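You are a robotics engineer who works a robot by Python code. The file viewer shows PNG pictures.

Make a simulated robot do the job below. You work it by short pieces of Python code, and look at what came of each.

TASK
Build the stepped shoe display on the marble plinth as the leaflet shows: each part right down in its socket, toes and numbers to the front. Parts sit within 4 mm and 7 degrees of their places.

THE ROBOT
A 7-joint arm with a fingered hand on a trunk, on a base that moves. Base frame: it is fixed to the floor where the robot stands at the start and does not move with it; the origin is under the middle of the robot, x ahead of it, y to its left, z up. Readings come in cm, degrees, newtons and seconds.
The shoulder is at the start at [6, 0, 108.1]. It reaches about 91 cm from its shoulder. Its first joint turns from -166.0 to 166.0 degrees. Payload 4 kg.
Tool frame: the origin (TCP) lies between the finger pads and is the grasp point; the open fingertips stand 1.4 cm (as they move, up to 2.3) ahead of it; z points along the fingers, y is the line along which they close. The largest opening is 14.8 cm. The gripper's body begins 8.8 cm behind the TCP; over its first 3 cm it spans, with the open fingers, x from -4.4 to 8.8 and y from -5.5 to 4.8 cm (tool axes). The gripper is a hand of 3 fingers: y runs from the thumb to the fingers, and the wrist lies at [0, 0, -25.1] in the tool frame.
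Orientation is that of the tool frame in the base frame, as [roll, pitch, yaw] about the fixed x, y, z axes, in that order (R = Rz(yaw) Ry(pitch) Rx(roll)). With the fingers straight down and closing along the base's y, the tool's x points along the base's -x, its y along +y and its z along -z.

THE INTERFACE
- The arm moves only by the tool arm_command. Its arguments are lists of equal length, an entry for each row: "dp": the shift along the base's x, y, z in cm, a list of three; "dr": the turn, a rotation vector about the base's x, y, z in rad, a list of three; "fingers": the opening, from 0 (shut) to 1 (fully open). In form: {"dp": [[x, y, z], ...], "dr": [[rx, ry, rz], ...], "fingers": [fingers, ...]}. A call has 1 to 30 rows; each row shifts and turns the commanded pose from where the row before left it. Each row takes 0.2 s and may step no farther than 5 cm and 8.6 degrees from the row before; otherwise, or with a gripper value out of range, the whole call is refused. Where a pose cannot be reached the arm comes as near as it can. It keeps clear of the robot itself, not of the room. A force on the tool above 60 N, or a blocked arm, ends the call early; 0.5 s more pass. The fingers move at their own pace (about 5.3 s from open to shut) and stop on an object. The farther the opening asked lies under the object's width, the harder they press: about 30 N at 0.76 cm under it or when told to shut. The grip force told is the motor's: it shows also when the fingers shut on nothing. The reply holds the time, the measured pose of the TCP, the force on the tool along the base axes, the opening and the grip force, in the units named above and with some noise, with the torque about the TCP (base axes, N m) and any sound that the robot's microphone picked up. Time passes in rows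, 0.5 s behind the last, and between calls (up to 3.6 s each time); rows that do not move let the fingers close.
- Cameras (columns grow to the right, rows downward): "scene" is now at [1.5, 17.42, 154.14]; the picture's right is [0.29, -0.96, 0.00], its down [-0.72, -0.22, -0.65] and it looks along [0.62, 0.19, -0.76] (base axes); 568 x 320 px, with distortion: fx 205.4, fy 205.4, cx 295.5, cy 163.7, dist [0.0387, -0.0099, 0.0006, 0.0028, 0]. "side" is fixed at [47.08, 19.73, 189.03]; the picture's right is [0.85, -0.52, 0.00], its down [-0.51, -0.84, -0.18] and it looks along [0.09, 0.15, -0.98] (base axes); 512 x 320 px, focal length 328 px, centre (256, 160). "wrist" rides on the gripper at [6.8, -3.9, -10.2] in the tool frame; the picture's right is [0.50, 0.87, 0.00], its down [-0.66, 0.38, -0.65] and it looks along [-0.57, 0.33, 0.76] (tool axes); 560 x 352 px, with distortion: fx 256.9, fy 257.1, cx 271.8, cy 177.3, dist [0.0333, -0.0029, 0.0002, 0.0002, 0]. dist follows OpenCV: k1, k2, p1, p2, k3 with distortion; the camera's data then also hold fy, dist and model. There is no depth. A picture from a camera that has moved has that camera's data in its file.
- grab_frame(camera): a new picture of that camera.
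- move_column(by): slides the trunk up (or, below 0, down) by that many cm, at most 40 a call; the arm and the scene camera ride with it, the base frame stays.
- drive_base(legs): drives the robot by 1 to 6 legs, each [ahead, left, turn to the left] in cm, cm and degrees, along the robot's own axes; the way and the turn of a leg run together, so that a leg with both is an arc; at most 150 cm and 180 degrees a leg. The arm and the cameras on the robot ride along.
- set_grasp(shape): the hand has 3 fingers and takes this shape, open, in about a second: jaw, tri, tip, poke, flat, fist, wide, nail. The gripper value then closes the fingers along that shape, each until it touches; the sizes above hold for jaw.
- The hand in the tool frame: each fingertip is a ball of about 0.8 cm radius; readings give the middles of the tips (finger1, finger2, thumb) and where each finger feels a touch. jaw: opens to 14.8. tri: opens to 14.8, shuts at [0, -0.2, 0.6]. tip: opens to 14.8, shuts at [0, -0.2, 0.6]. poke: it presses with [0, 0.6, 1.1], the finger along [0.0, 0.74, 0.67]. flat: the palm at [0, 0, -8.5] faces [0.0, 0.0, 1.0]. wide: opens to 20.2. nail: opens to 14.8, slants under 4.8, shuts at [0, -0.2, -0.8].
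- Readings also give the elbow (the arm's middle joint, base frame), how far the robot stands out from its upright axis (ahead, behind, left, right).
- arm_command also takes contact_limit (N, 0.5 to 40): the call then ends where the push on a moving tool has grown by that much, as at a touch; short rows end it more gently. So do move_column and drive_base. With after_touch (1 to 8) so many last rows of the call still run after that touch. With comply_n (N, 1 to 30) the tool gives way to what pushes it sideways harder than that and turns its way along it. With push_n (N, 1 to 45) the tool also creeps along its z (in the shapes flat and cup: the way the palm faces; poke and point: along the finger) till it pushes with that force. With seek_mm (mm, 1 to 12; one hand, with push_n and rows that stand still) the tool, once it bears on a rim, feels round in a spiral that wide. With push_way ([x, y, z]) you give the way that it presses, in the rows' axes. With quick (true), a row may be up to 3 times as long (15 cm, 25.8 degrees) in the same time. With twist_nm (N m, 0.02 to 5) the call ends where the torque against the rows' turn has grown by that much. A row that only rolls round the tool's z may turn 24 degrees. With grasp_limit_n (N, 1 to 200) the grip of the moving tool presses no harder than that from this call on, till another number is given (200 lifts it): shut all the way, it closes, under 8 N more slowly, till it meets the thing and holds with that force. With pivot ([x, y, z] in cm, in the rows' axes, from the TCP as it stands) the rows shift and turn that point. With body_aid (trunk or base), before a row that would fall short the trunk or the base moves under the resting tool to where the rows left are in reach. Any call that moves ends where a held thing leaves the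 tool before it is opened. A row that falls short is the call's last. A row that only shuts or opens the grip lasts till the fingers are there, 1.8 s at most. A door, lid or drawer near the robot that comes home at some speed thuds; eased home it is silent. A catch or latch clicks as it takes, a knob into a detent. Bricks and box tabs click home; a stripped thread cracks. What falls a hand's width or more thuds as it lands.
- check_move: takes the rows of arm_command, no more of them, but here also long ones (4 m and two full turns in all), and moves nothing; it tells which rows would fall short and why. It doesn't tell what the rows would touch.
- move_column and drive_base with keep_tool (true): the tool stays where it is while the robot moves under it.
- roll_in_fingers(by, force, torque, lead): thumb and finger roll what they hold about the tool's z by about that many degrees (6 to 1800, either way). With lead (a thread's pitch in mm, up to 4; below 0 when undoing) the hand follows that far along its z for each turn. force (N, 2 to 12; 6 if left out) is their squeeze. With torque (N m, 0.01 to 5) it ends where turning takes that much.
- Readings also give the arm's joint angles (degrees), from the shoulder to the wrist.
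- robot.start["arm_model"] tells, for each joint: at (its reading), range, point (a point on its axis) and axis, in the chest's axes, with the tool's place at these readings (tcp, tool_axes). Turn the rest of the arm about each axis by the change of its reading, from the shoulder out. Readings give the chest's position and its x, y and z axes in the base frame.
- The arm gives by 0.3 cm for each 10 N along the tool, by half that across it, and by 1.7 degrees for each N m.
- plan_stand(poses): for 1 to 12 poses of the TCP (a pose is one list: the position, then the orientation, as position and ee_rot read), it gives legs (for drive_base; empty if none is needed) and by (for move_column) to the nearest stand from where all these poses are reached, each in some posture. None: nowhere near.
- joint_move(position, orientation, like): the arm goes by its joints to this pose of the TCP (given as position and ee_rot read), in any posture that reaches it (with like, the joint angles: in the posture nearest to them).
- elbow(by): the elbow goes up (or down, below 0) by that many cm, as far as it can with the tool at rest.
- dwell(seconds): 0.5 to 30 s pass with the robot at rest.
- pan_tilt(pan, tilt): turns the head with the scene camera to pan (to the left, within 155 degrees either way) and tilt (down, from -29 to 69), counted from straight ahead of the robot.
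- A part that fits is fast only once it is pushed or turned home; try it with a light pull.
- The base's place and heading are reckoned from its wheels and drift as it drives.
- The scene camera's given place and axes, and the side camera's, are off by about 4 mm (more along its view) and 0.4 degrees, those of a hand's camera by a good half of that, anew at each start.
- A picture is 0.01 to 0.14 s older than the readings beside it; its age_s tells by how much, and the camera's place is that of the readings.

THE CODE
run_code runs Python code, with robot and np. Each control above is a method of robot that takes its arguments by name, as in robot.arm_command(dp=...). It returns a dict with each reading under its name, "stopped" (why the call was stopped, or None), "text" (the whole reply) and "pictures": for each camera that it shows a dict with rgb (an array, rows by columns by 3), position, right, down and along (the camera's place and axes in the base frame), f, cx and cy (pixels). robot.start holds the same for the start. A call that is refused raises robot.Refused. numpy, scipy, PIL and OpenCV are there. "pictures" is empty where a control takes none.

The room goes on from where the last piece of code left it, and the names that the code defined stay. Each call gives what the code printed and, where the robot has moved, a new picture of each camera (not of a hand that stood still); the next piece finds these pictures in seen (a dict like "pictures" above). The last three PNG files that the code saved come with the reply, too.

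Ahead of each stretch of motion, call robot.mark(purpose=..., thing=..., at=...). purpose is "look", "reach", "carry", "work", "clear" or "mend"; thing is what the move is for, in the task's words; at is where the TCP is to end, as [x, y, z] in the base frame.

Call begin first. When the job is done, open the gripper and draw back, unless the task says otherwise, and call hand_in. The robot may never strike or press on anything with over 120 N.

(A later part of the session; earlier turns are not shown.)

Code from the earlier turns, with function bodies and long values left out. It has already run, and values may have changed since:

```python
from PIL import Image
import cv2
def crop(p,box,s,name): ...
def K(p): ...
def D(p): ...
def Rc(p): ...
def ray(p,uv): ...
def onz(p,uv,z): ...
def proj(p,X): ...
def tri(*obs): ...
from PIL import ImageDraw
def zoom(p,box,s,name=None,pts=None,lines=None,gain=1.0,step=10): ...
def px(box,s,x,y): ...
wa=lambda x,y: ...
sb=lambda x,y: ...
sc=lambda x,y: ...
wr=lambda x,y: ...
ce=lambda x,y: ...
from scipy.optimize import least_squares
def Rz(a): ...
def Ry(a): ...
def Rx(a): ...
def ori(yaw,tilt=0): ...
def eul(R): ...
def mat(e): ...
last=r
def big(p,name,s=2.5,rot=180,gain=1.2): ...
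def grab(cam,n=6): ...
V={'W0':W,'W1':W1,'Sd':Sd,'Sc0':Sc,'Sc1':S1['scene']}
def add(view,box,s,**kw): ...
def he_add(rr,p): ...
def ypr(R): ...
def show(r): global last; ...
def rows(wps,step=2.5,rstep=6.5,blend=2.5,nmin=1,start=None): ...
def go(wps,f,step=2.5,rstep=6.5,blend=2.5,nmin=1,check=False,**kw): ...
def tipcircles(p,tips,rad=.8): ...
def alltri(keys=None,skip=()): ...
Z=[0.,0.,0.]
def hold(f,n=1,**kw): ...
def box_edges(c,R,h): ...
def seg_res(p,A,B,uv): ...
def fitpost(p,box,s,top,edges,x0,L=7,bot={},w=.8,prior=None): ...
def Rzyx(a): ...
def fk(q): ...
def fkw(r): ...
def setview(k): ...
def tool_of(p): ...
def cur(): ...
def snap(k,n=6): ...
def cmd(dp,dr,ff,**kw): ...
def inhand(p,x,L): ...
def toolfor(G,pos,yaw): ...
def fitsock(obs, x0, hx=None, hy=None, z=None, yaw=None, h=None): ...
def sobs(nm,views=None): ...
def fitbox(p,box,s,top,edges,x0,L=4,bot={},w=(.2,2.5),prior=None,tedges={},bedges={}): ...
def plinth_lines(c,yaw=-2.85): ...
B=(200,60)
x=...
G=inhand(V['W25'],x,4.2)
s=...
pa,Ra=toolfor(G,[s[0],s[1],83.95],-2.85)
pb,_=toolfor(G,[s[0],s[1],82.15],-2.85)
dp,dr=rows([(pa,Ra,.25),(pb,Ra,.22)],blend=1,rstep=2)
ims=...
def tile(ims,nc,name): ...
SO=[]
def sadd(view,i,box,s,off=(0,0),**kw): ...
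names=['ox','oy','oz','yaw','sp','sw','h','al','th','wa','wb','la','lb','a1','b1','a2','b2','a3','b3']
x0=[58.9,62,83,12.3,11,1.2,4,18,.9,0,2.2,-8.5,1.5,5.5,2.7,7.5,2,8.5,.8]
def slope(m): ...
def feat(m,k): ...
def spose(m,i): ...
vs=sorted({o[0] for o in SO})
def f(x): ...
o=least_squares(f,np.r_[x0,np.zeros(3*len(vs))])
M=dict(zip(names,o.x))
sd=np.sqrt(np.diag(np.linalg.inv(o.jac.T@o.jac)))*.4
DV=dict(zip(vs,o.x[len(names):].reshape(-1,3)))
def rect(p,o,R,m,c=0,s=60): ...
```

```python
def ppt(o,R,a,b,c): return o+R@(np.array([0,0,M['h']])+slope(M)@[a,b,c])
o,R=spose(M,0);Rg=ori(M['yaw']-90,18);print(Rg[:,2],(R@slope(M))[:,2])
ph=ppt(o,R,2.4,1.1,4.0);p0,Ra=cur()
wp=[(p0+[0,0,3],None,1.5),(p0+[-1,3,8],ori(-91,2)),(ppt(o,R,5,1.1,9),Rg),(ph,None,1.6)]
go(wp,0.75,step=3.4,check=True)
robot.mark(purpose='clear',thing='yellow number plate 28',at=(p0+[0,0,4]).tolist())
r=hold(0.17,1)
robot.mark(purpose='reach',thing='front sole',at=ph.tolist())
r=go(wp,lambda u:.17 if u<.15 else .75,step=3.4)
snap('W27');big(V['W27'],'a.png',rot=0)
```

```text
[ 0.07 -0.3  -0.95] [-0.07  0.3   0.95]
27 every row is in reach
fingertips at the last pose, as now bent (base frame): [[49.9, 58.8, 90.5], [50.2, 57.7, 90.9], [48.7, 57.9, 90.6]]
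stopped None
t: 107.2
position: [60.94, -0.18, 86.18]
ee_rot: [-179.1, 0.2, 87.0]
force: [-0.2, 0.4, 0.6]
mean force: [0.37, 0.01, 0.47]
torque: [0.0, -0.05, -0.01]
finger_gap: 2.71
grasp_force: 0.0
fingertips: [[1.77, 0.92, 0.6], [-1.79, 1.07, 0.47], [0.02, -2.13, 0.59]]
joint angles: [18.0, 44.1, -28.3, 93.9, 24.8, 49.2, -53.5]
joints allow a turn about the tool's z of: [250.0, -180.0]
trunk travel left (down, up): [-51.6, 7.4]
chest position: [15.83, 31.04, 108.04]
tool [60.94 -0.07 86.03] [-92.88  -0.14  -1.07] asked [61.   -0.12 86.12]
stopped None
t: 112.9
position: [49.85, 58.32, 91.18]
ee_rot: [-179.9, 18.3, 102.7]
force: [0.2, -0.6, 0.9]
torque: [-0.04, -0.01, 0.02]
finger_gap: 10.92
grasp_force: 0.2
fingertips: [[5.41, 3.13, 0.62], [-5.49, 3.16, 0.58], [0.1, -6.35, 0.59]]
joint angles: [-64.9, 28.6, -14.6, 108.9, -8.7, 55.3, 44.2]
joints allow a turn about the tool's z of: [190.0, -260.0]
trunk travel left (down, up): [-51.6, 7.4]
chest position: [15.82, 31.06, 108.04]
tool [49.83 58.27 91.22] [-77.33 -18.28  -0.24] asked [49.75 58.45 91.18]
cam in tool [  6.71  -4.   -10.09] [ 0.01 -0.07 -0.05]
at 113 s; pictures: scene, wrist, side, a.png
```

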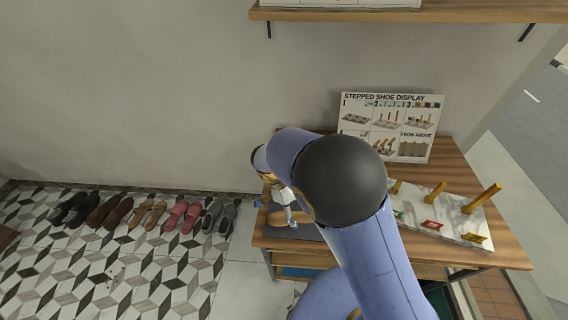

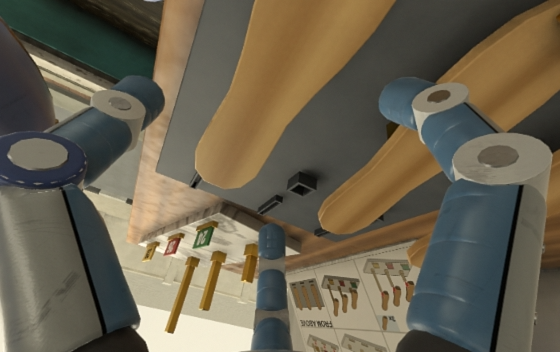

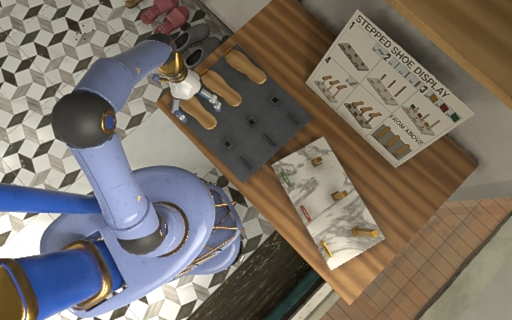

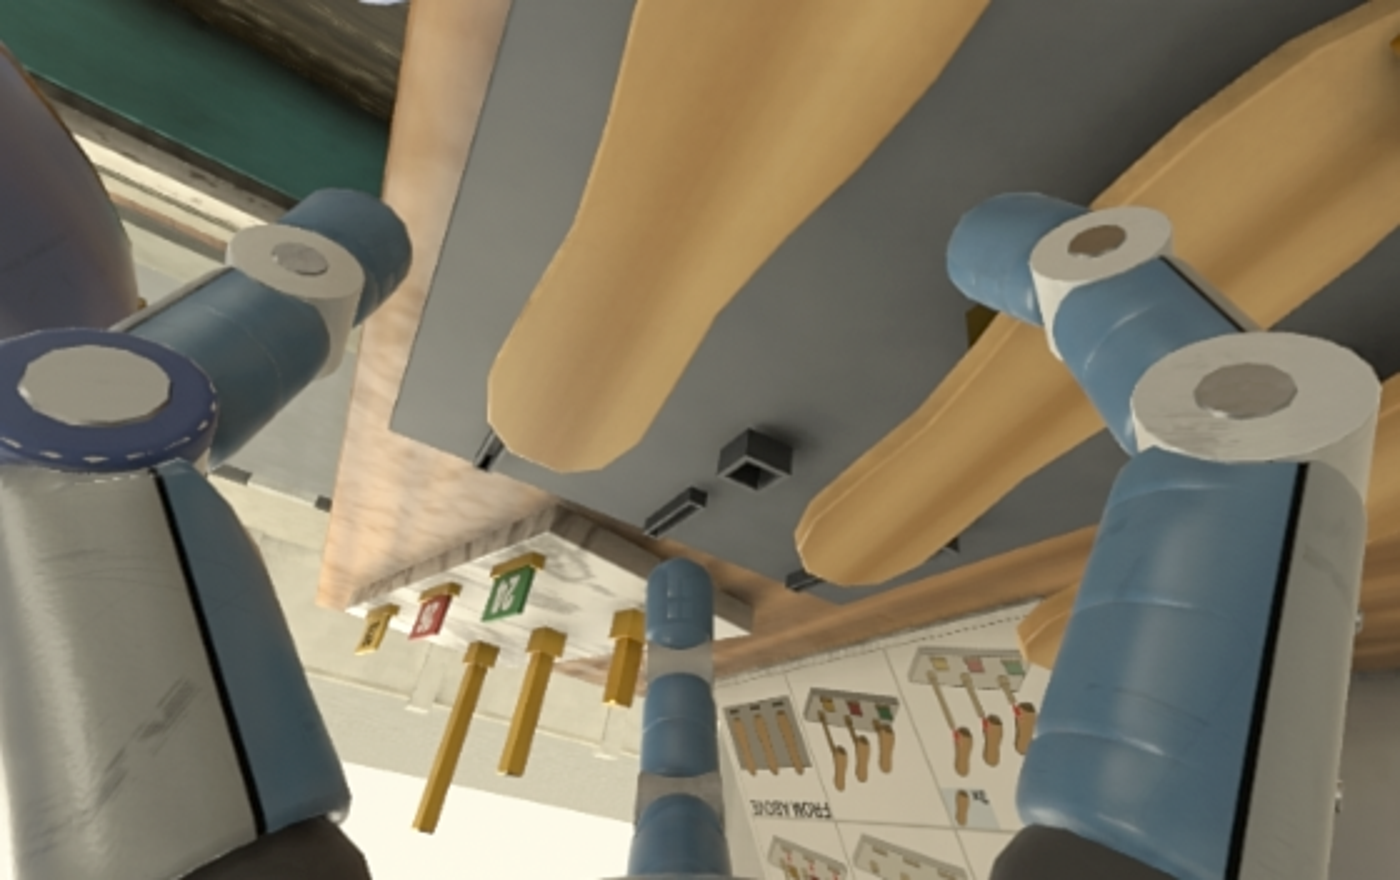

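```python
OUT=np.array([[-9.3,1.5],[-8,2.35],[-6.1,2.76],[-4.2,2.85],[-2,2.63],[0,2.25],[2.34,1.95],[7.03,2.28],[8.56,1.77],[9.39,.79]])
def outline(o,R,c=0,out=None):
    out=OUT if out is None else out
    q=np.r_[out,(out*[1,-1])[::-1]]
    return np.array([ppt(o,R,a,b,c) for a,b in q])
def sole_lines(o,R): return [outline(o,R)]+box_edges(o+R@[0,0,1.2],R,[1.15,1.15,1.2])
zoom(V['W27'],(180,0,560,250),4,'a.png',lines=sole_lines(*spose(M,0))+sole_lines(*spose(M,1)))
tile([rect(V['W27'],*spose(M,0),M),rect(V['W27'],*spose(M,1),M)],1,'b.png')
```

```text
at 113 s; pictures: a.png, b.png
```

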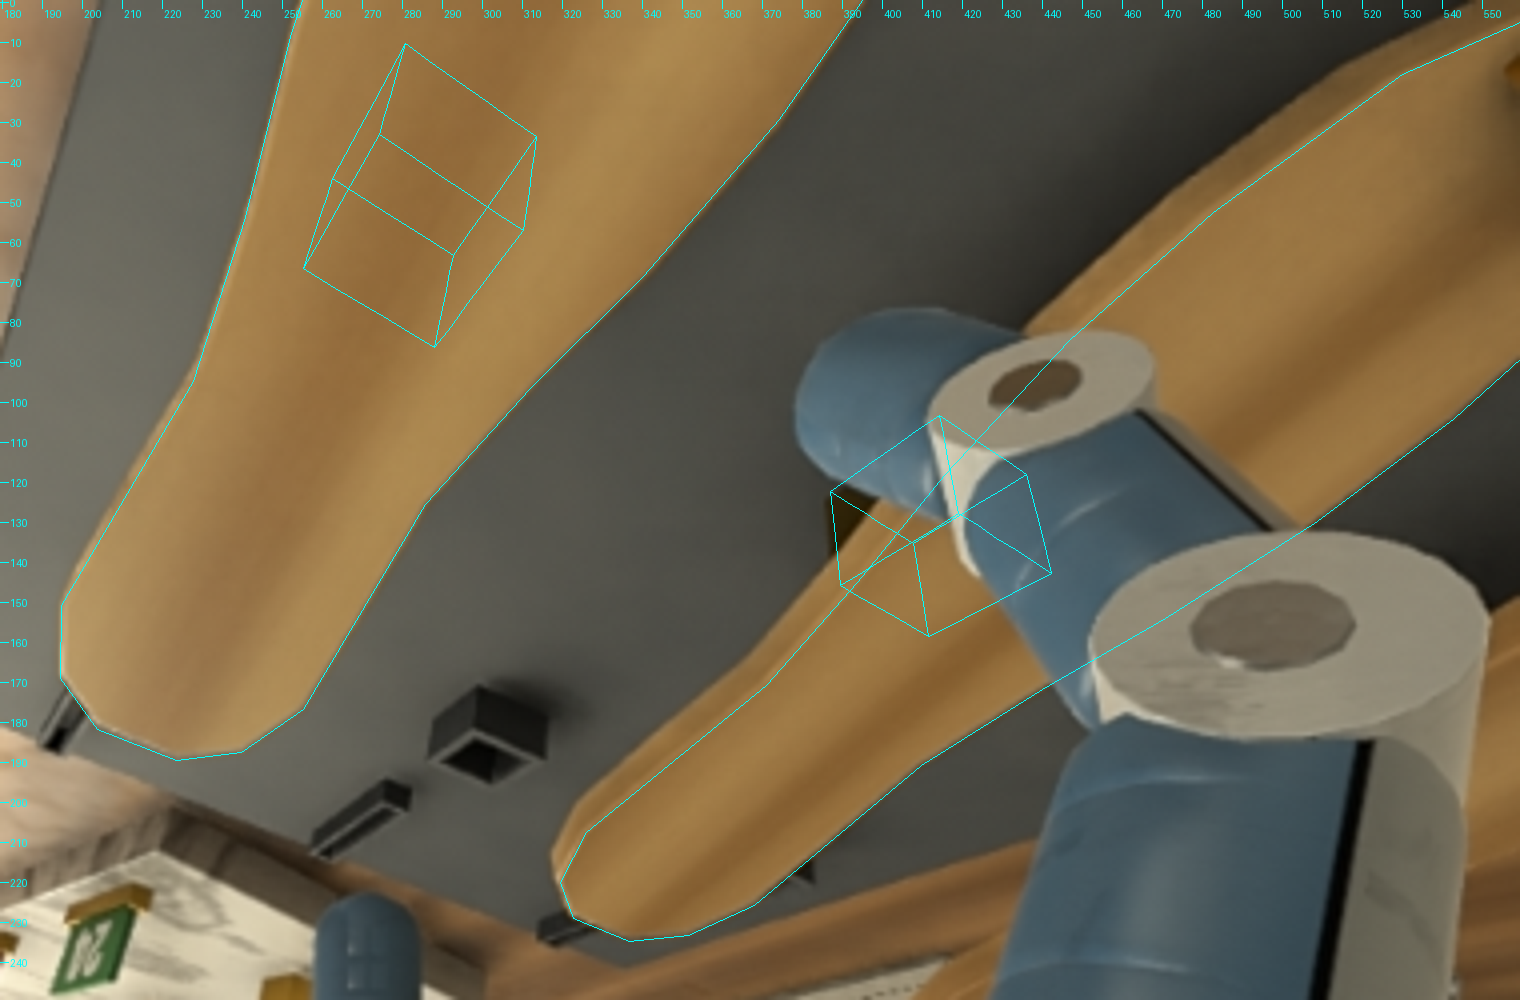

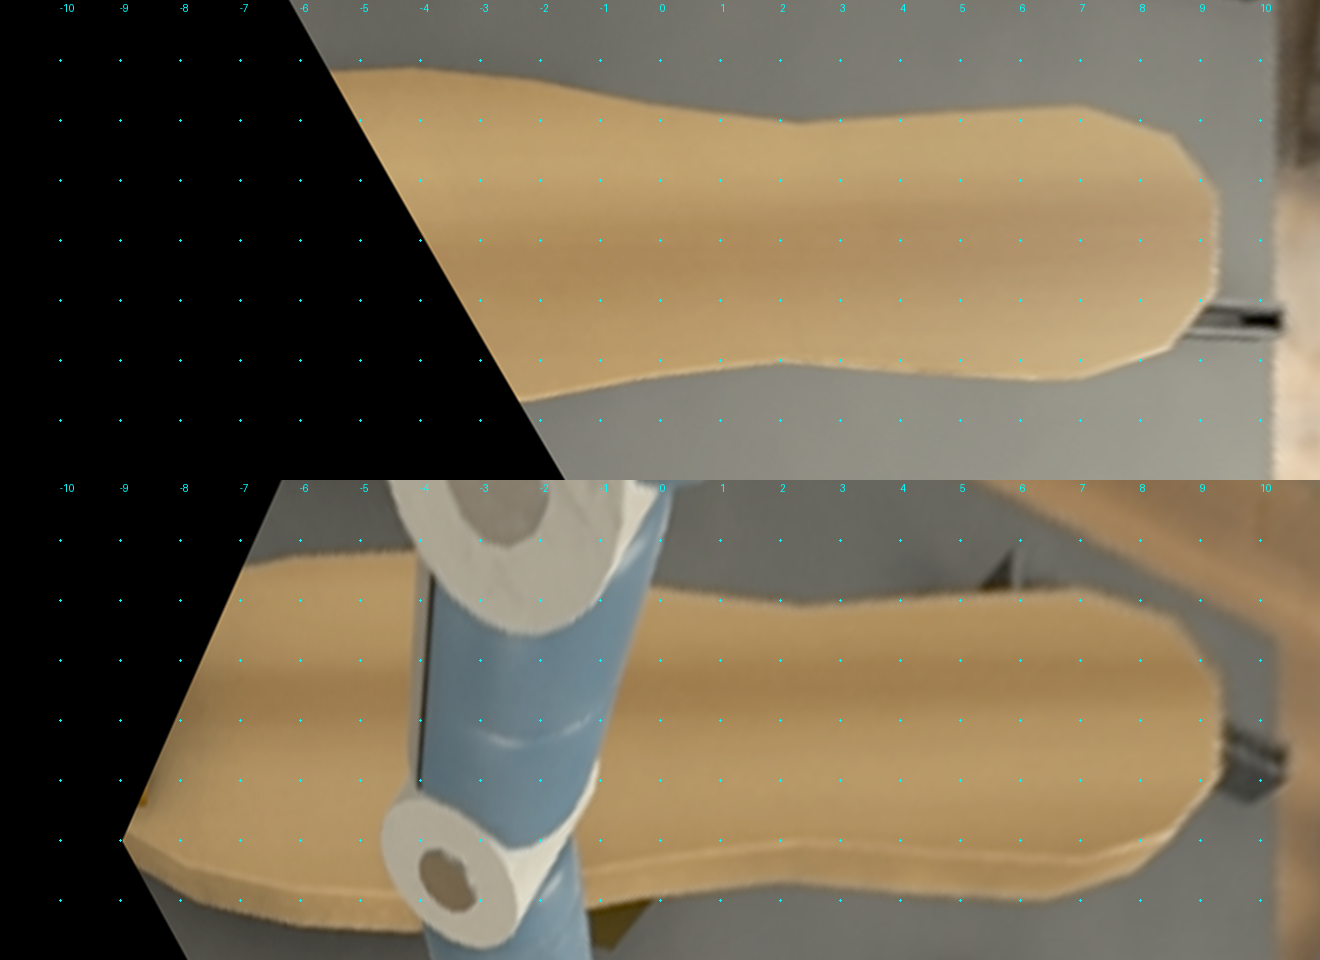

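```python
o,R=spose(M,0);tgt=ppt(o,R,2.35,1.08,0.05)
robot.mark(purpose='reach',thing='front sole',at=tgt.tolist())
dp,dr=rows([(tgt,Rg)],step=1.1)
r=cmd(dp+[Z]*3,dr+[Z]*3,[0.75]*len(dp)+[0]*3,grasp_limit_n=15)
snap('W28');zoom(V['W28'],(130,0,460,270),4,'a.png',lines=sole_lines(*spose(M,0)))
```

```text
stopped None
t: 120.1
position: [49.88, 57.48, 87.57]
ee_rot: [179.8, 17.7, 102.6]
force: [2.0, 2.4, 1.3]
mean force: [2.63, 2.0, 0.95]
torque: [0.01, 0.04, -0.04]
finger_gap: 4.71
grasp_force: 4.7
fingertips: [[0.77, 1.22, 0.73], [-2.19, 1.35, 0.41], [0.02, -4.34, 0.56]]
touch: [[0.72, 0.63, 0.82], -, [-0.06, -4.06, 0.98]]
joint angles: [-64.0, 31.8, -14.3, 111.8, -8.6, 48.5, 44.6]
joints allow a turn about the tool's z of: [190.0, -260.0]
trunk travel left (down, up): [-51.6, 7.4]
chest position: [15.84, 31.08, 108.04]
tool [49.89 57.54 87.55] [-77.41 -17.71   0.15] asked [49.98 57.3  87.4 ]
cam in tool [  6.62  -3.89 -10.11] [ 0.06 -0.09 -0.15]
at 120 s; pictures: scene, wrist, side, a.png
```

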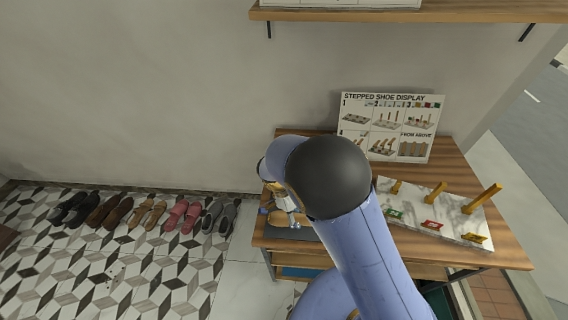

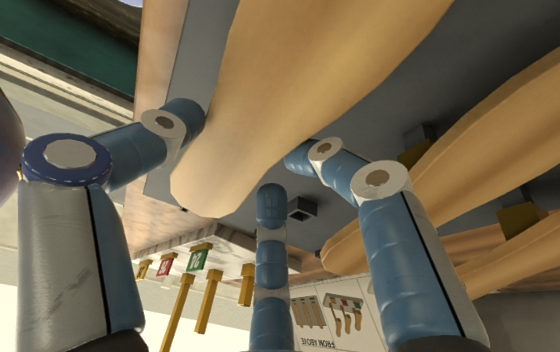

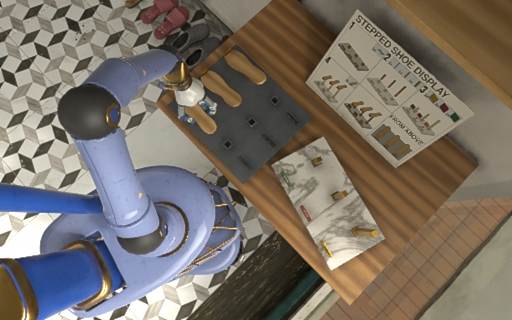

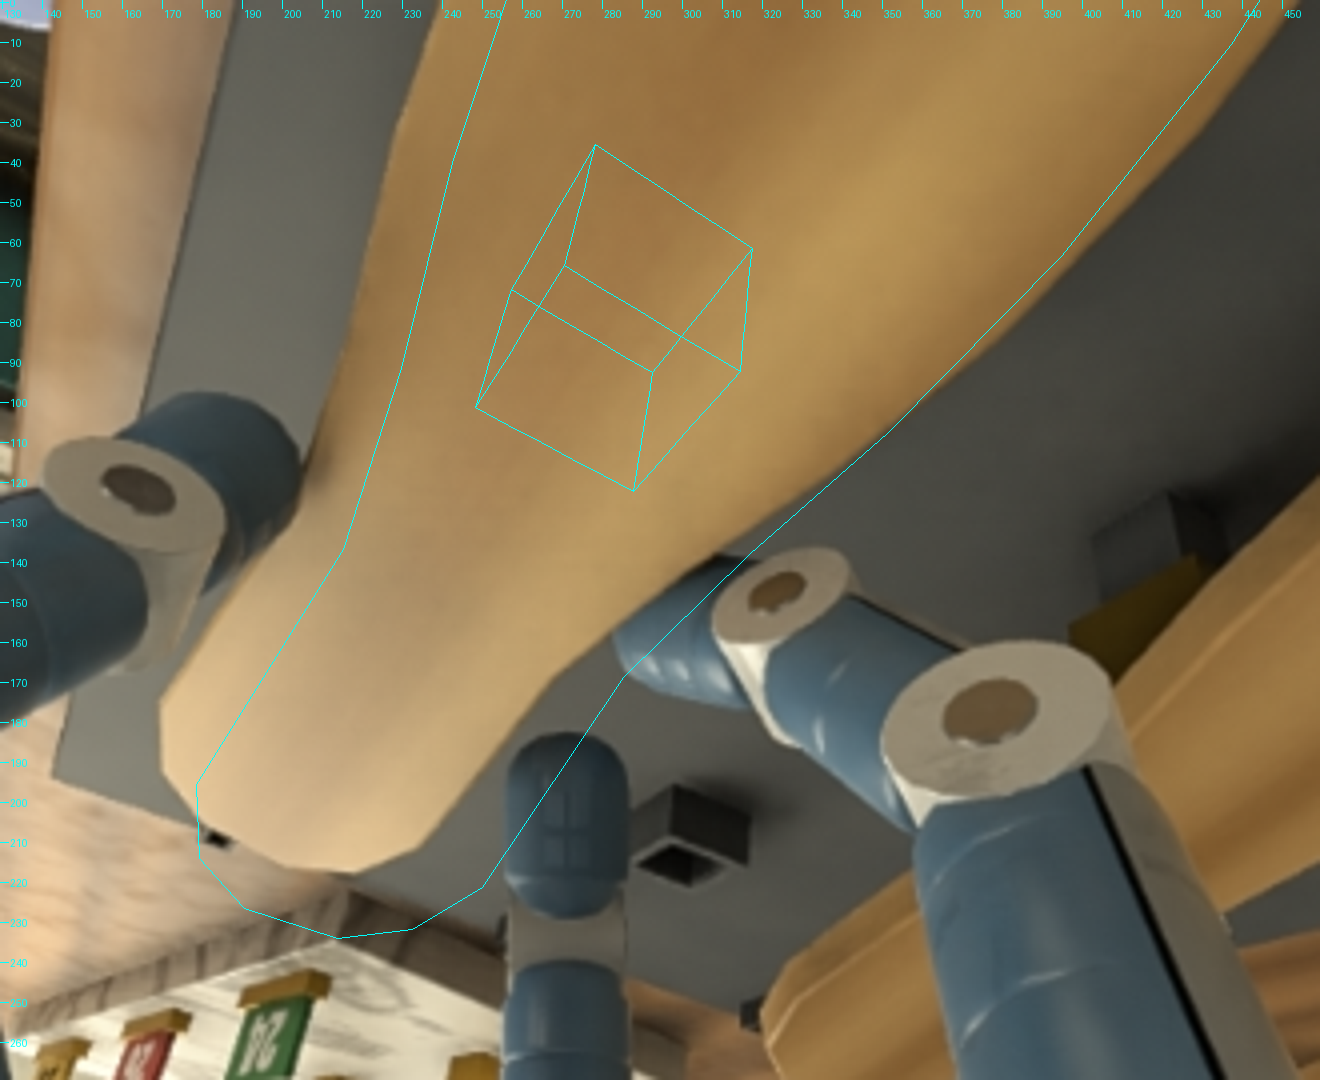

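```python
print(last['text'])
r=robot.dwell(seconds=0.5);show(r)
from scipy.ndimage import map_coordinates,gaussian_filter
def fitsole_pts(p,box,s,pts,x0,edge=[]):
    def f(x):
        R=Rzyx(x[3:]);e=[]
        for k,q in pts.items(): e+=list(proj(p,x[:3]+R@feat(M,k))[0]-px(box,s,*q))
        ol=outline(x[:3],R)
        for i,q in edge: e.append(seg_res(p,ol[i],ol[i+1],px(box,s,*q)))
        return e
    o=least_squares(f,np.array(x0,float));print(o.x,o.fun);return o.x
o,R=spose(M,0);print(o)
x=fitsole_pts(V['W28'],(130,0),4,dict(w_p=(551,679),h1_p=(420,846),h2_p=(357,873),h3_p=(285,866),h2_m=(162,770),h1_m=(160,706)),list(o)+[-77.6,0,0],[(15,(396,130)),(4,(1000,338)),(14,(320,410))])
t,Rt=cur()
for q in r['fingertips']+[q for q in r['touch'] if isinstance(q,(list,np.ndarray))]:
    print(slope(M).T@(Rzyx(x[3:]).T@(t+Rt@np.array(q)-x[:3])-[0,0,M['h']]))
```

```text
t: 120.1
position: [49.88, 57.48, 87.57]
ee_rot: [179.8, 17.7, 102.6]
force: [2.0, 2.4, 1.3]
mean force: [2.63, 2.0, 0.95]
torque: [0.01, 0.04, -0.04]
finger_gap: 4.71
grasp_force: 4.7
shape: jaw
fingertips: [[0.77, 1.22, 0.73], [-2.19, 1.35, 0.41], [0.02, -4.34, 0.56]]
touch: [[0.72, 0.63, 0.82], -, [-0.06, -4.06, 0.98]]
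joint angles: [-64.0, 31.8, -14.3, 111.8, -8.6, 48.5, 44.6]
elbow: [31.9, 48.95, 134.82]
joints allow a turn about the tool's z of: [190.0, -260.0]
trunk travel left (down, up): [-51.6, 7.4]
robot x, y, heading: [15.48, 31.09, -0.2]
stands out: [39.0, 33.9, 40.1, 32.3]
chest position: [15.84, 31.08, 108.04]
chest axes: [[1.0, -0.0033, -0.0002], [0.0033, 1.0, -0.0004], [0.0002, 0.0004, 1.0]]
head pan, tilt: [17.1, 49.3]
stopped None
t: 120.6
position: [49.88, 57.48, 87.58]
ee_rot: [179.9, 17.7, 102.6]
force: [2.6, 2.0, 0.4]
mean force: [2.55, 2.94, 1.28]
torque: [-0.01, 0.09, -0.06]
finger_gap: 4.68
grasp_force: 5.4
fingertips: [[0.77, 1.22, 0.73], [-2.19, 1.35, 0.41], [0.02, -4.34, 0.56]]
touch: [[0.69, 0.58, 0.84], -, [0.1, -4.13, 1.05]]
joint angles: [-63.9, 31.8, -14.3, 111.7, -8.6, 48.6, 44.6]
trunk travel left (down, up): [-51.6, 7.4]
chest position: [15.84, 31.08, 108.04]
[48.45 59.24 82.91]
[ 48.36  59.18  82.97 -76.85   8.08   8.95] [-0.67 -1.45 -0.29  0.04 -0.59 -0.04  0.5   0.45  0.44  0.63 -0.02 -0.15  0.66  0.77 -0.8 ]
[ 0.82  2.98 -0.55]
[3.7  3.32 0.14]
[ 1.74 -2.45  0.54]
[ 0.94  2.33 -0.55]
[ 1.73 -2.32  0.02]
at 121 s; pictures: scene, wrist, side
```

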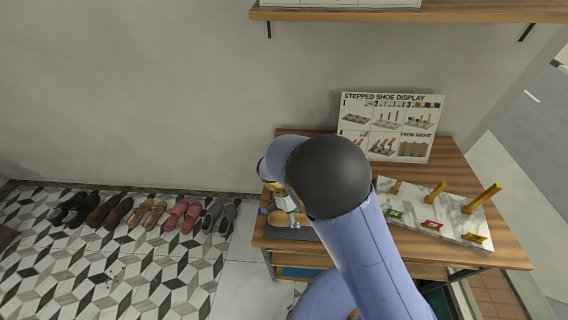

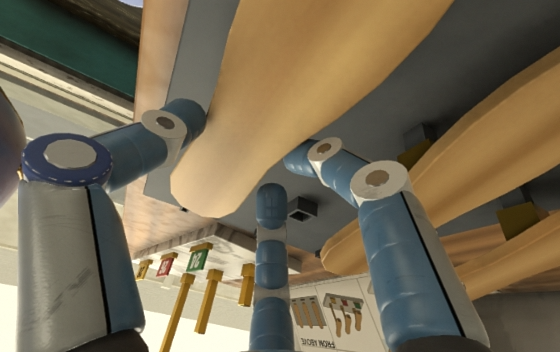

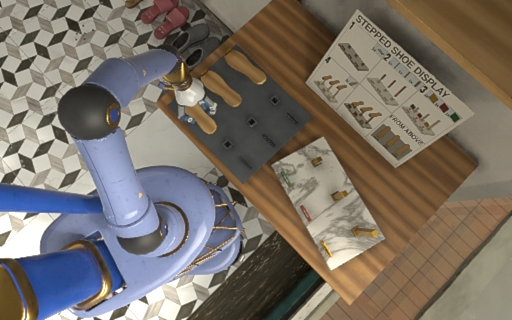

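```python
o,R=spose(M,0);tgt=ppt(o,R,2.45,2.05,0.0)
robot.mark(purpose='mend',thing='front sole',at=tgt.tolist())
r=hold(0.63,1)
r=go([(tgt,Rg)],0.63,step=.4,blend=1)
snap('W29');zoom(V['W29'],(130,0,460,270),4,'a.png',lines=sole_lines(*spose(M,0)))
```

```text
stopped None
t: 122.1
position: [49.87, 57.49, 87.55]
ee_rot: [179.8, 17.8, 102.5]
force: [0.1, 0.1, 0.5]
mean force: [1.47, 0.86, 1.22]
torque: [-0.01, -0.01, -0.01]
finger_gap: 9.41
grasp_force: 0.1
fingertips: [[4.84, 2.69, 0.65], [-4.71, 2.6, 0.53], [-0.01, -5.54, 0.56]]
joint angles: [-64.0, 31.9, -14.3, 111.7, -8.7, 48.5, 44.7]
joints allow a turn about the tool's z of: [190.0, -260.0]
trunk travel left (down, up): [-51.6, 7.4]
chest position: [15.82, 31.06, 108.04]
tool [49.93 57.54 87.54] [-77.44 -17.77   0.24] asked [49.96 57.52 87.59]
stopped None
t: 123.3
position: [50.92, 57.16, 87.54]
ee_rot: [179.9, 18.1, 102.2]
force: [0.9, 0.8, 0.4]
torque: [0.0, 0.01, 0.01]
finger_gap: 9.44
grasp_force: 0.0
fingertips: [[4.84, 2.69, 0.65], [-4.68, 2.8, 0.58], [-0.01, -5.54, 0.56]]
joint angles: [-62.8, 32.7, -14.5, 110.5, -8.7, 48.9, 43.8]
joints allow a turn about the tool's z of: [190.0, -260.0]
trunk travel left (down, up): [-51.6, 7.4]
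chest position: [15.83, 31.04, 108.04]
tool [50.97 57.24 87.46] [-77.87 -17.98   0.2 ] asked [50.95 57.4  87.39]
cam in tool [  6.66  -4.   -10.16] [ 0.07 -0.05 -0.03]
at 123 s; pictures: scene, wrist, side, a.png
```

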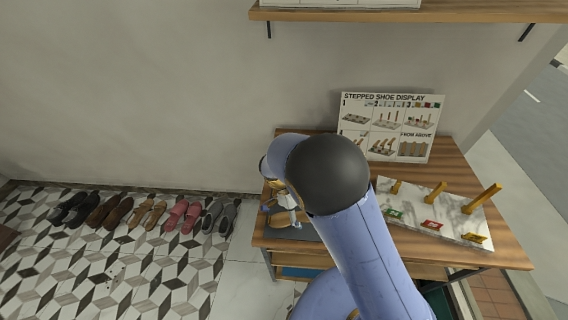

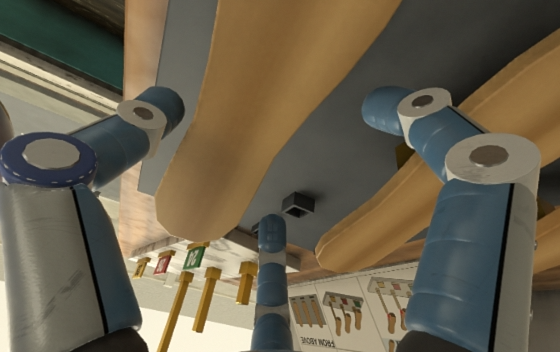

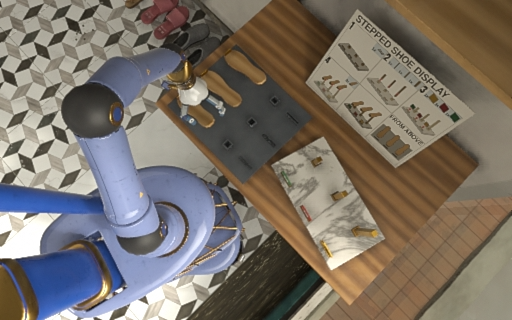

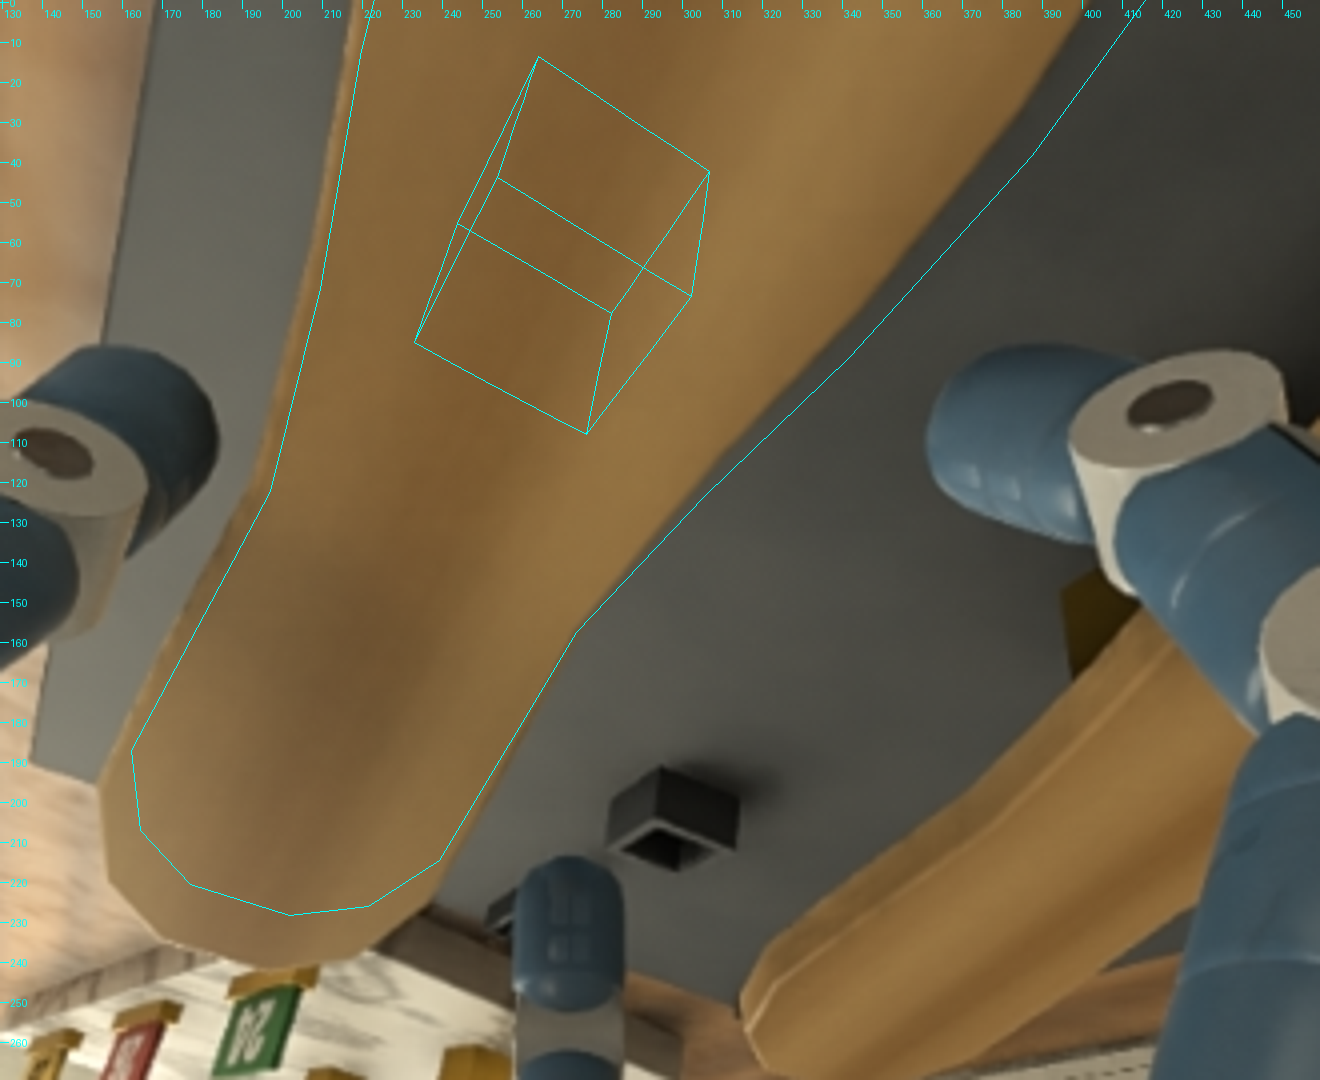

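```python
def score_img(p):
    a=p['rgb'].astype(float); return gaussian_filter(a,(.5,.5,0))
def fitsole(p,x0,segs=None,rng=(6,3,2),mask=None,prior=None,out=None,verbose=True):
    A=score_img(p);x=np.array(x0,float);out=OUT if out is None else out
    q=np.r_[out,(out*[1,-1])[::-1]]
    for rg in rng:
        R=Rzyx(x[3:]);ol=outline(x[:3],R,-.04,out);lo=outline(x[:3],R,-M['th'],out);obs=[]
        for i in range(len(ol)-1):
            if segs is not None and i not in segs: continue
            nrm=np.cross(R@slope(M)[:,2],ol[i+1]-ol[i]);low=nrm@(p['position']-ol[i])>0
            P=lo if low else ol
            ns=max(3,int(np.linalg.norm(P[i+1]-P[i])/.2))
            for t in np.linspace(.12,.88,ns):
                a,b=proj(p,[P[i]+(P[i+1]-P[i])*t,P[i]+(P[i+1]-P[i])*(t+.01)])
                if not(4<a[0]<555 and 4<a[1]<347) or (mask and mask(a)): continue
                d=(b-a)/np.linalg.norm(b-a);nn=np.array([d[1],-d[0]]);ss=np.arange(-rg-.5,rg+.51,.125)
                pr=np.array([map_coordinates(A[...,c],[a[1]+ss*nn[1],a[0]+ss*nn[0]],order=1) for c in range(3)]).T
                g=np.linalg.norm(pr[8:]-pr[:-8],axis=1);k=g.argmax();sm=ss[4:-4]
                if g[k]<7 or k==0 or k==len(g)-1: continue
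                w=np.clip(g-.6*g[k],0,None)*(abs(sm-sm[k])<1.5)
                obs.append((i,low,a+nn*(w@sm)/w.sum()))
        ds=np.array([ray(p,uv)[1] for _,_,uv in obs]);ii=np.array([o[0] for o in obs]);ll=np.array([o[1] for o in obs])
        def f(x):
            R=Rzyx(x[3:]);ol=outline(x[:3],R,-.04,out)-p['position'];lo=outline(x[:3],R,-M['th'],out)-p['position']
            nn=np.where(ll[:,None],np.cross(lo[ii],lo[ii+1]),np.cross(ol[ii],ol[ii+1]));nn/=np.linalg.norm(nn,axis=1)[:,None]
            return np.r_[(nn*ds).sum(1)*p['f'],prior(x) if prior else []]
        o=least_squares(f,x,loss='cauchy',f_scale=rg/5);x=o.x
    if verbose: print('sole',x,'n',len(obs),'med',np.round(np.median(abs(o.fun)),2),'sd',np.sqrt(np.diag(np.linalg.pinv(o.jac.T@o.jac)))*.5,{int(i):round(float(np.median(o.fun[:len(ii)][ii==i])),2) for i in set(ii)})
    return x
x=fitsole(V['W27'],list(spose(M,0)[0])+[-77.6,0,0])
x=fitsole(V['W27'],list(spose(M,1)[0])+[-77.6,0,0],rng=(3,2),mask=lambda a:a[1]>70 and a[0]>378 and a[1]<125+(a[0]-395)*1.2)
snap('W29')
x=fitsole_pts(V['W29'],(130,0),4,dict(w_p=(573,628),h1_p=(430,905),h2_p=(352,958),h3_m=(162,937),h2_m=(108,876),h1_m=(97,787)),list(spose(M,0)[0])+[-77.6,0,0],[(15,(335,140)),(4,(880,282)),(14,(278,380))])
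x=fitsole(V['W29'],x,rng=(4,2,2))
zoom(V['W29'],(130,0,460,270),4,'a.png',lines=sole_lines(x[:3],Rzyx(x[3:]))+sole_lines(*spose(M,1)))
```

```text
sole [ 48.41  59.48  83.03 -77.44   0.13   1.06] n 139 med 0.08 sd [0.06 0.04 0.04 0.25 0.28 0.98] {2: 0.6, 3: -0.1, 4: -0.01, 5: 0.0, 6: -0.03, 7: -0.01, 8: -0.1, 9: 0.09, 10: -0.02, 11: 0.07, 12: -0.08, 13: -0.02, 14: 0.01}
sole [ 59.3   61.64  82.91 -77.25  -0.07   2.37] n 127 med 0.09 sd [0.08 0.04 0.06 0.35 0.46 0.41] {5: 0.08, 6: -0.14, 7: 0.04, 8: 0.08, 9: -0.03, 10: -0.18, 11: 0.1, 12: -0.05, 13: -0.08, 14: 0.07, 16: 0.02, 17: 0.01, 18: 0.03}
cam in tool [  6.66  -4.   -10.16] [ 0.07 -0.05 -0.03]
[ 48.44  58.84  82.84 -77.21  -8.26   1.04] [-0.3   0.69 -0.08 -1.12  0.11  0.17 -0.68  0.79 -0.46  0.47  0.83 -1.01  2.22  0.14 -2.61]
sole [ 48.46  59.12  82.97 -76.41  -7.86   3.2 ] n 136 med 0.13 sd [0.04 0.03 0.01 0.24 0.14 0.66] {2: 0.29, 3: -0.16, 4: 0.09, 5: 0.08, 6: 0.0, 7: 0.04, 8: -0.05, 9: 0.1, 10: -0.27, 11: 0.11, 12: 0.0, 13: -0.04, 14: 0.07}
at 123 s; pictures: a.png
```

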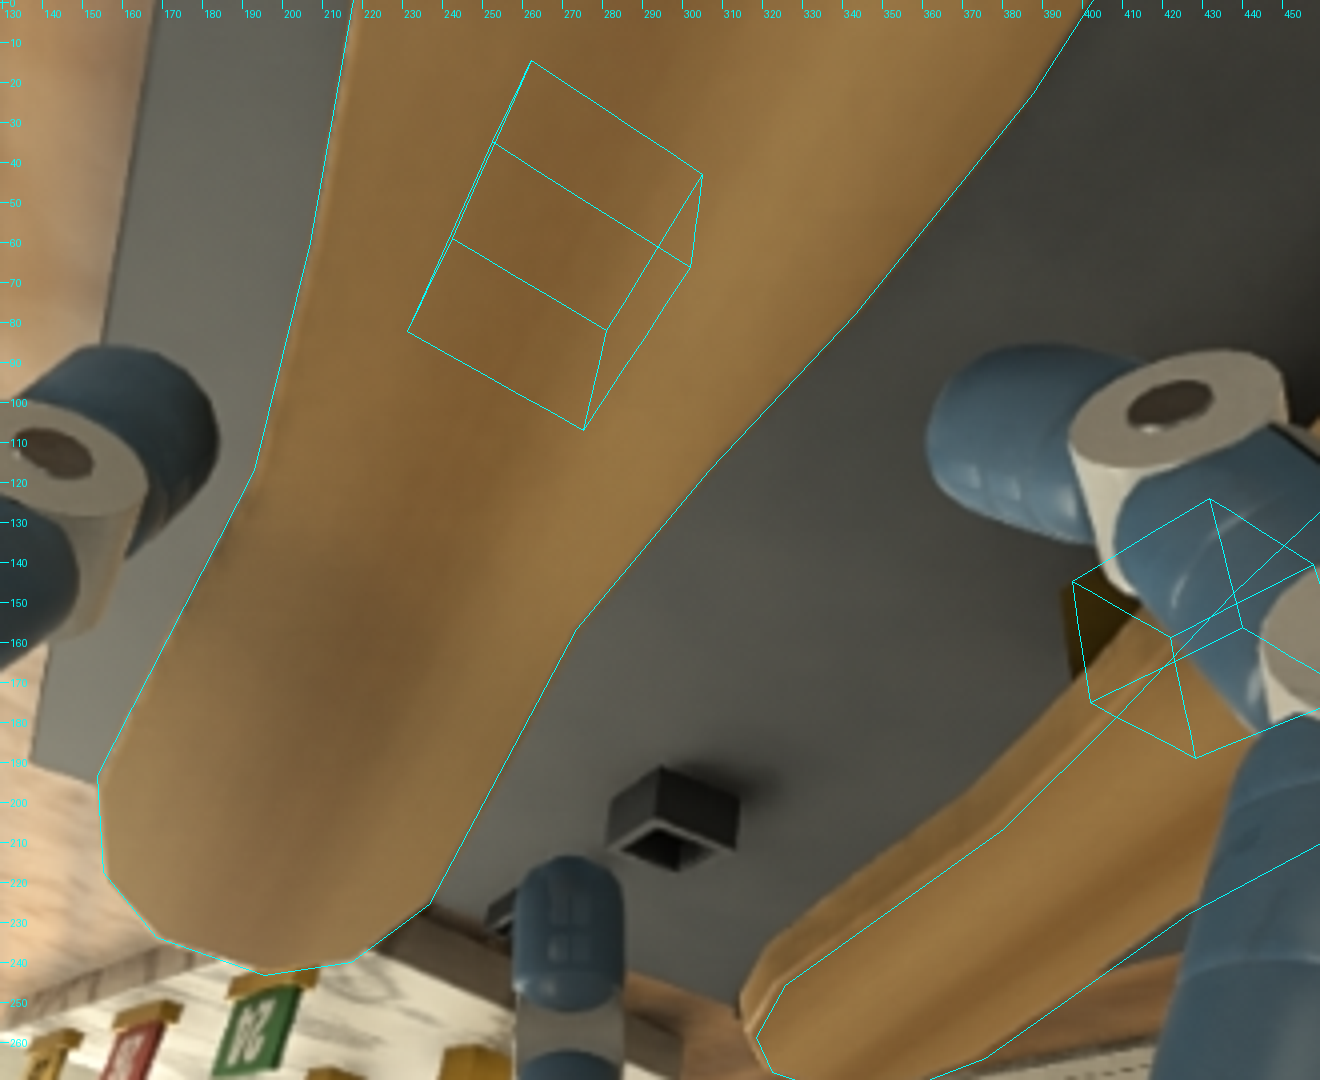

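```python
x=fitsole(V['W29'],x,rng=(2,2),prior=lambda x:[x[5]*.4]*8)
o,R=x[:3],Rzyx([x[3],x[4],0]); tgt=ppt(x[:3],Rzyx(x[3:]),2.45,0,0.02)+R@[0,2.1,0];Rg2=ori(x[3],18-x[4]);print(tgt)
robot.mark(purpose='mend',thing='front sole',at=tgt.tolist())
dp,dr=rows([(tgt,Rg2)],step=.4,rstep=2.5,blend=1)
r=cmd(dp+[Z]*1,dr+[Z]*1,[0.6]*len(dp)+[0]*1,grasp_limit_n=5)
snap('W30');zoom(V['W30'],(130,0,460,270),4,'a.png',lines=sole_lines(x[:3],Rzyx(x[3:])))
```

```text
sole [ 48.4   59.14  82.98 -76.71  -7.78   2.33] n 135 med 0.15 sd [0.05 0.03 0.02 0.24 0.15 0.68] {2: 0.33, 3: -0.16, 4: 0.08, 5: 0.1, 6: 0.05, 7: -0.14, 8: -0.27, 9: 0.07, 10: -0.07, 11: 0.27, 12: -0.06, 13: -0.06, 14: 0.1}
[50.66 57.93 87.74]
stopped None
t: 128.0
position: [50.64, 57.99, 87.68]
ee_rot: [-179.8, 26.0, 103.4]
force: [0.7, 0.5, 0.2]
torque: [0.01, -0.06, -0.01]
finger_gap: 4.79
grasp_force: 4.6
fingertips: [[0.56, 0.6, 0.66], [-0.85, 0.6, 0.39], [0.03, -5.18, 0.65]]
touch: [[0.45, 0.11, 0.56], [-0.71, 0.13, 0.47], [0.04, -4.64, 0.65]]
joint angles: [-67.5, 37.3, -15.8, 104.8, -12.1, 56.8, 48.1]
joints allow a turn about the tool's z of: [190.0, -260.0]
trunk travel left (down, up): [-51.6, 7.4]
chest position: [15.83, 31.07, 108.04]
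tool [50.65 58.04 87.63] [-76.64 -26.06  -0.17] asked [50.66 57.93 87.74]
cam in tool [  6.73  -3.8  -10.11] [ 0.04 -0.02  0.04]
at 128 s; pictures: scene, wrist, side, a.png
```

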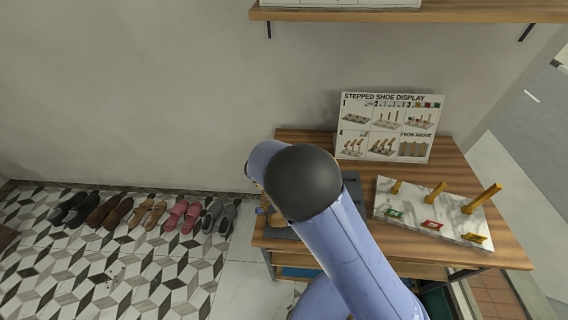

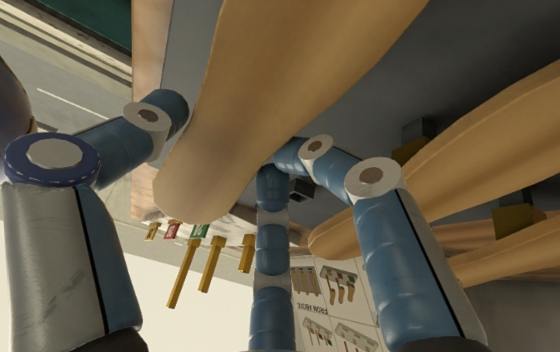

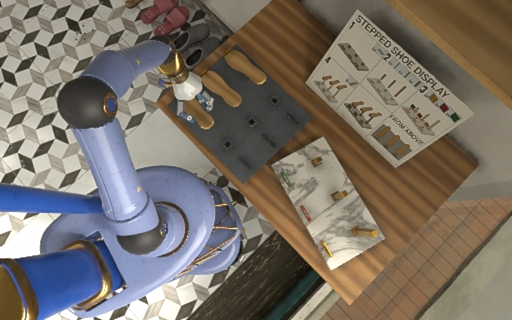

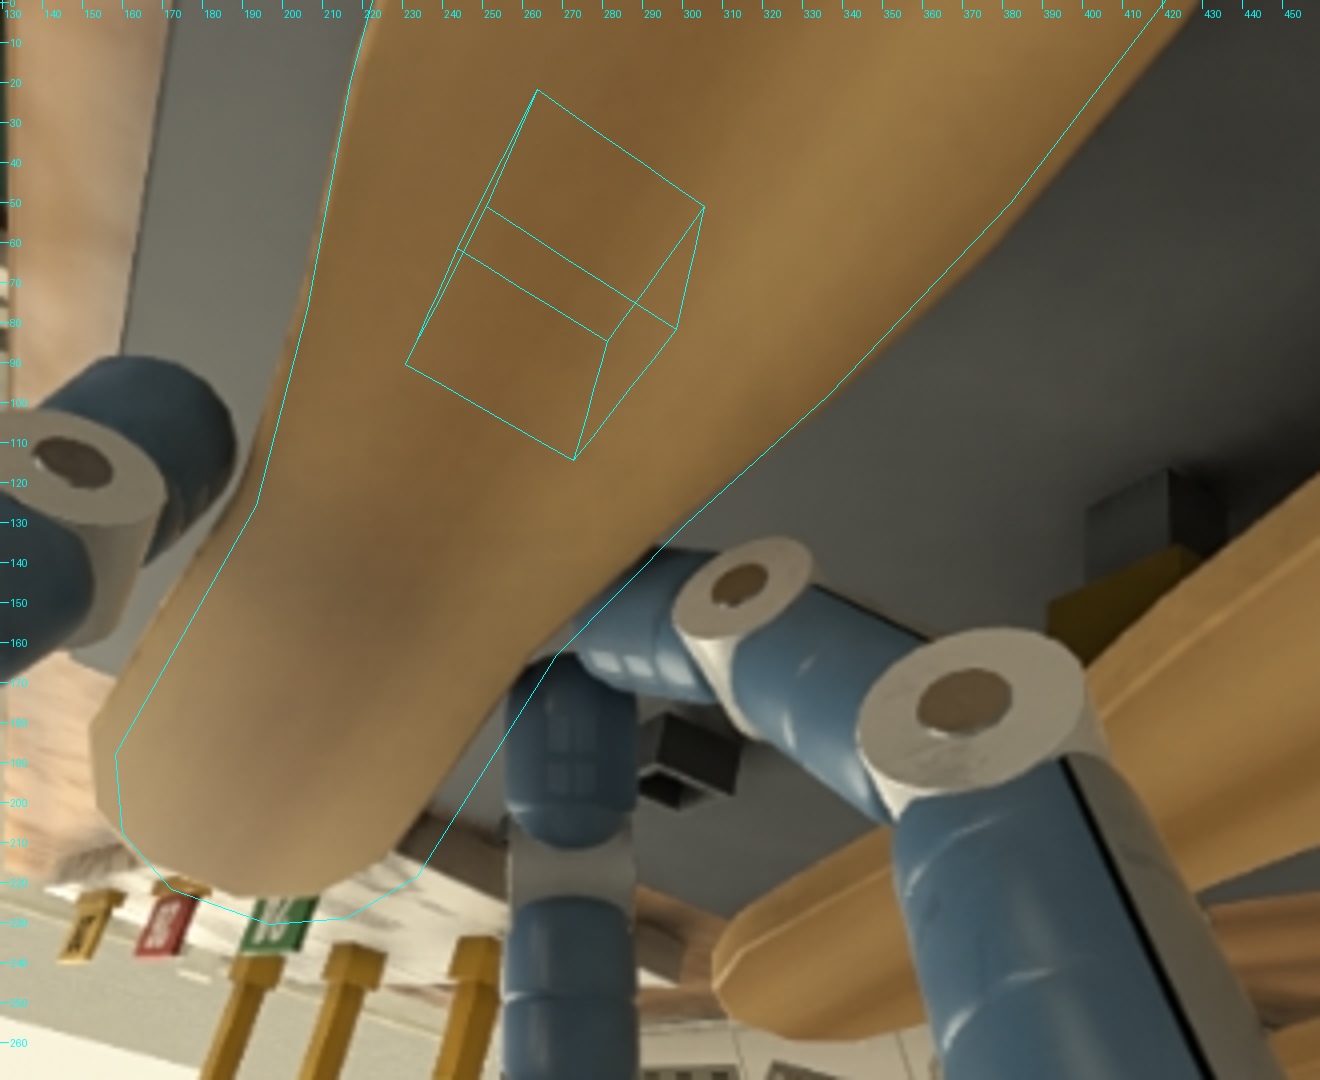

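```python
r=hold(0,2,grasp_limit_n=16)
snap('W31')
x=fitsole_pts(V['W30'],(130,0),4,dict(h1_p=(385,852),h2_p=(320,892),h2_m=(97,805),h1_m=(87,730)),x,[(15,(352,100)),(4,(900,335)),(14,(275,380)),(6,(470,735)),(12,(170,590))])
x30=fitsole(V['W30'],x,rng=(4,2,2))
x=fitsole(V['W31'],x30,rng=(8,4,2,2))
def touches(x):
    t,Rt=cur()
    for q in [q for q in last['touch'] if isinstance(q,(list,np.ndarray))]:
        print('touch abc',slope(M).T@(Rzyx(x[3:]).T@(t+Rt@np.array(q)-x[:3])-[0,0,M['h']]))
touches(x)
zoom(V['W31'],(130,0,460,270),4,'a.png',lines=sole_lines(x[:3],Rzyx(x[3:])))
```

```text
stopped None
t: 128.8
position: [50.62, 57.99, 87.68]
ee_rot: [-179.8, 26.0, 103.4]
force: [-0.2, 1.1, -0.2]
mean force: [-0.11, 0.97, -0.19]
torque: [0.02, -0.05, -0.03]
finger_gap: 4.56
grasp_force: 15.9
fingertips: [[0.42, 0.49, 0.53], [-0.69, 0.53, 0.37], [0.01, -5.1, 0.6]]
touch: [[0.12, 0.24, 0.51], -, [-0.05, -4.52, 0.59]]
joint angles: [-67.5, 37.3, -15.7, 104.8, -12.1, 56.8, 48.1]
joints allow a turn about the tool's z of: [190.0, -260.0]
trunk travel left (down, up): [-51.6, 7.4]
chest position: [15.82, 31.07, 108.04]
tool [50.59 58.09 87.62] [-76.54 -26.02  -0.23] asked [50.65 58.04 87.63]
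cam in tool [  6.68  -3.76 -10.09] [ 0.07  0.04 -0.  ]
[ 48.26  59.03  82.89 -80.15  -6.     1.68] [ 0.66  0.07 -1.15 -0.26 -0.95  0.02  0.4  -0.36  1.31 -0.02 -1.15  0.06 -1.35]
sole [ 48.34  59.23  82.99 -79.37  -6.13   4.05] n 139 med 0.23 sd [0.05 0.04 0.02 0.26 0.19 0.87] {2: 0.24, 3: -0.24, 4: 0.03, 5: -0.03, 6: -0.1, 7: 0.05, 8: -0.35, 9: -0.17, 10: -0.5, 11: 0.31, 12: -0.13, 13: 0.12, 14: 0.01, 15: -0.22}
sole [ 48.32  59.25  82.98 -78.29  -7.17   4.68] n 141 med 0.2 sd [0.04 0.04 0.01 0.2  0.15 0.56] {2: 0.2, 3: -0.36, 4: 0.14, 5: -0.02, 6: -0.04, 7: 0.07, 8: -0.01, 9: 0.06, 10: -0.64, 11: 0.13, 12: -0.07, 13: -0.02, 14: 0.13, 15: -0.2}
touch abc [ 2.09  2.53 -0.71]
touch abc [ 2.51 -2.21 -0.47]
at 129 s; pictures: scene, wrist, side, a.png
```

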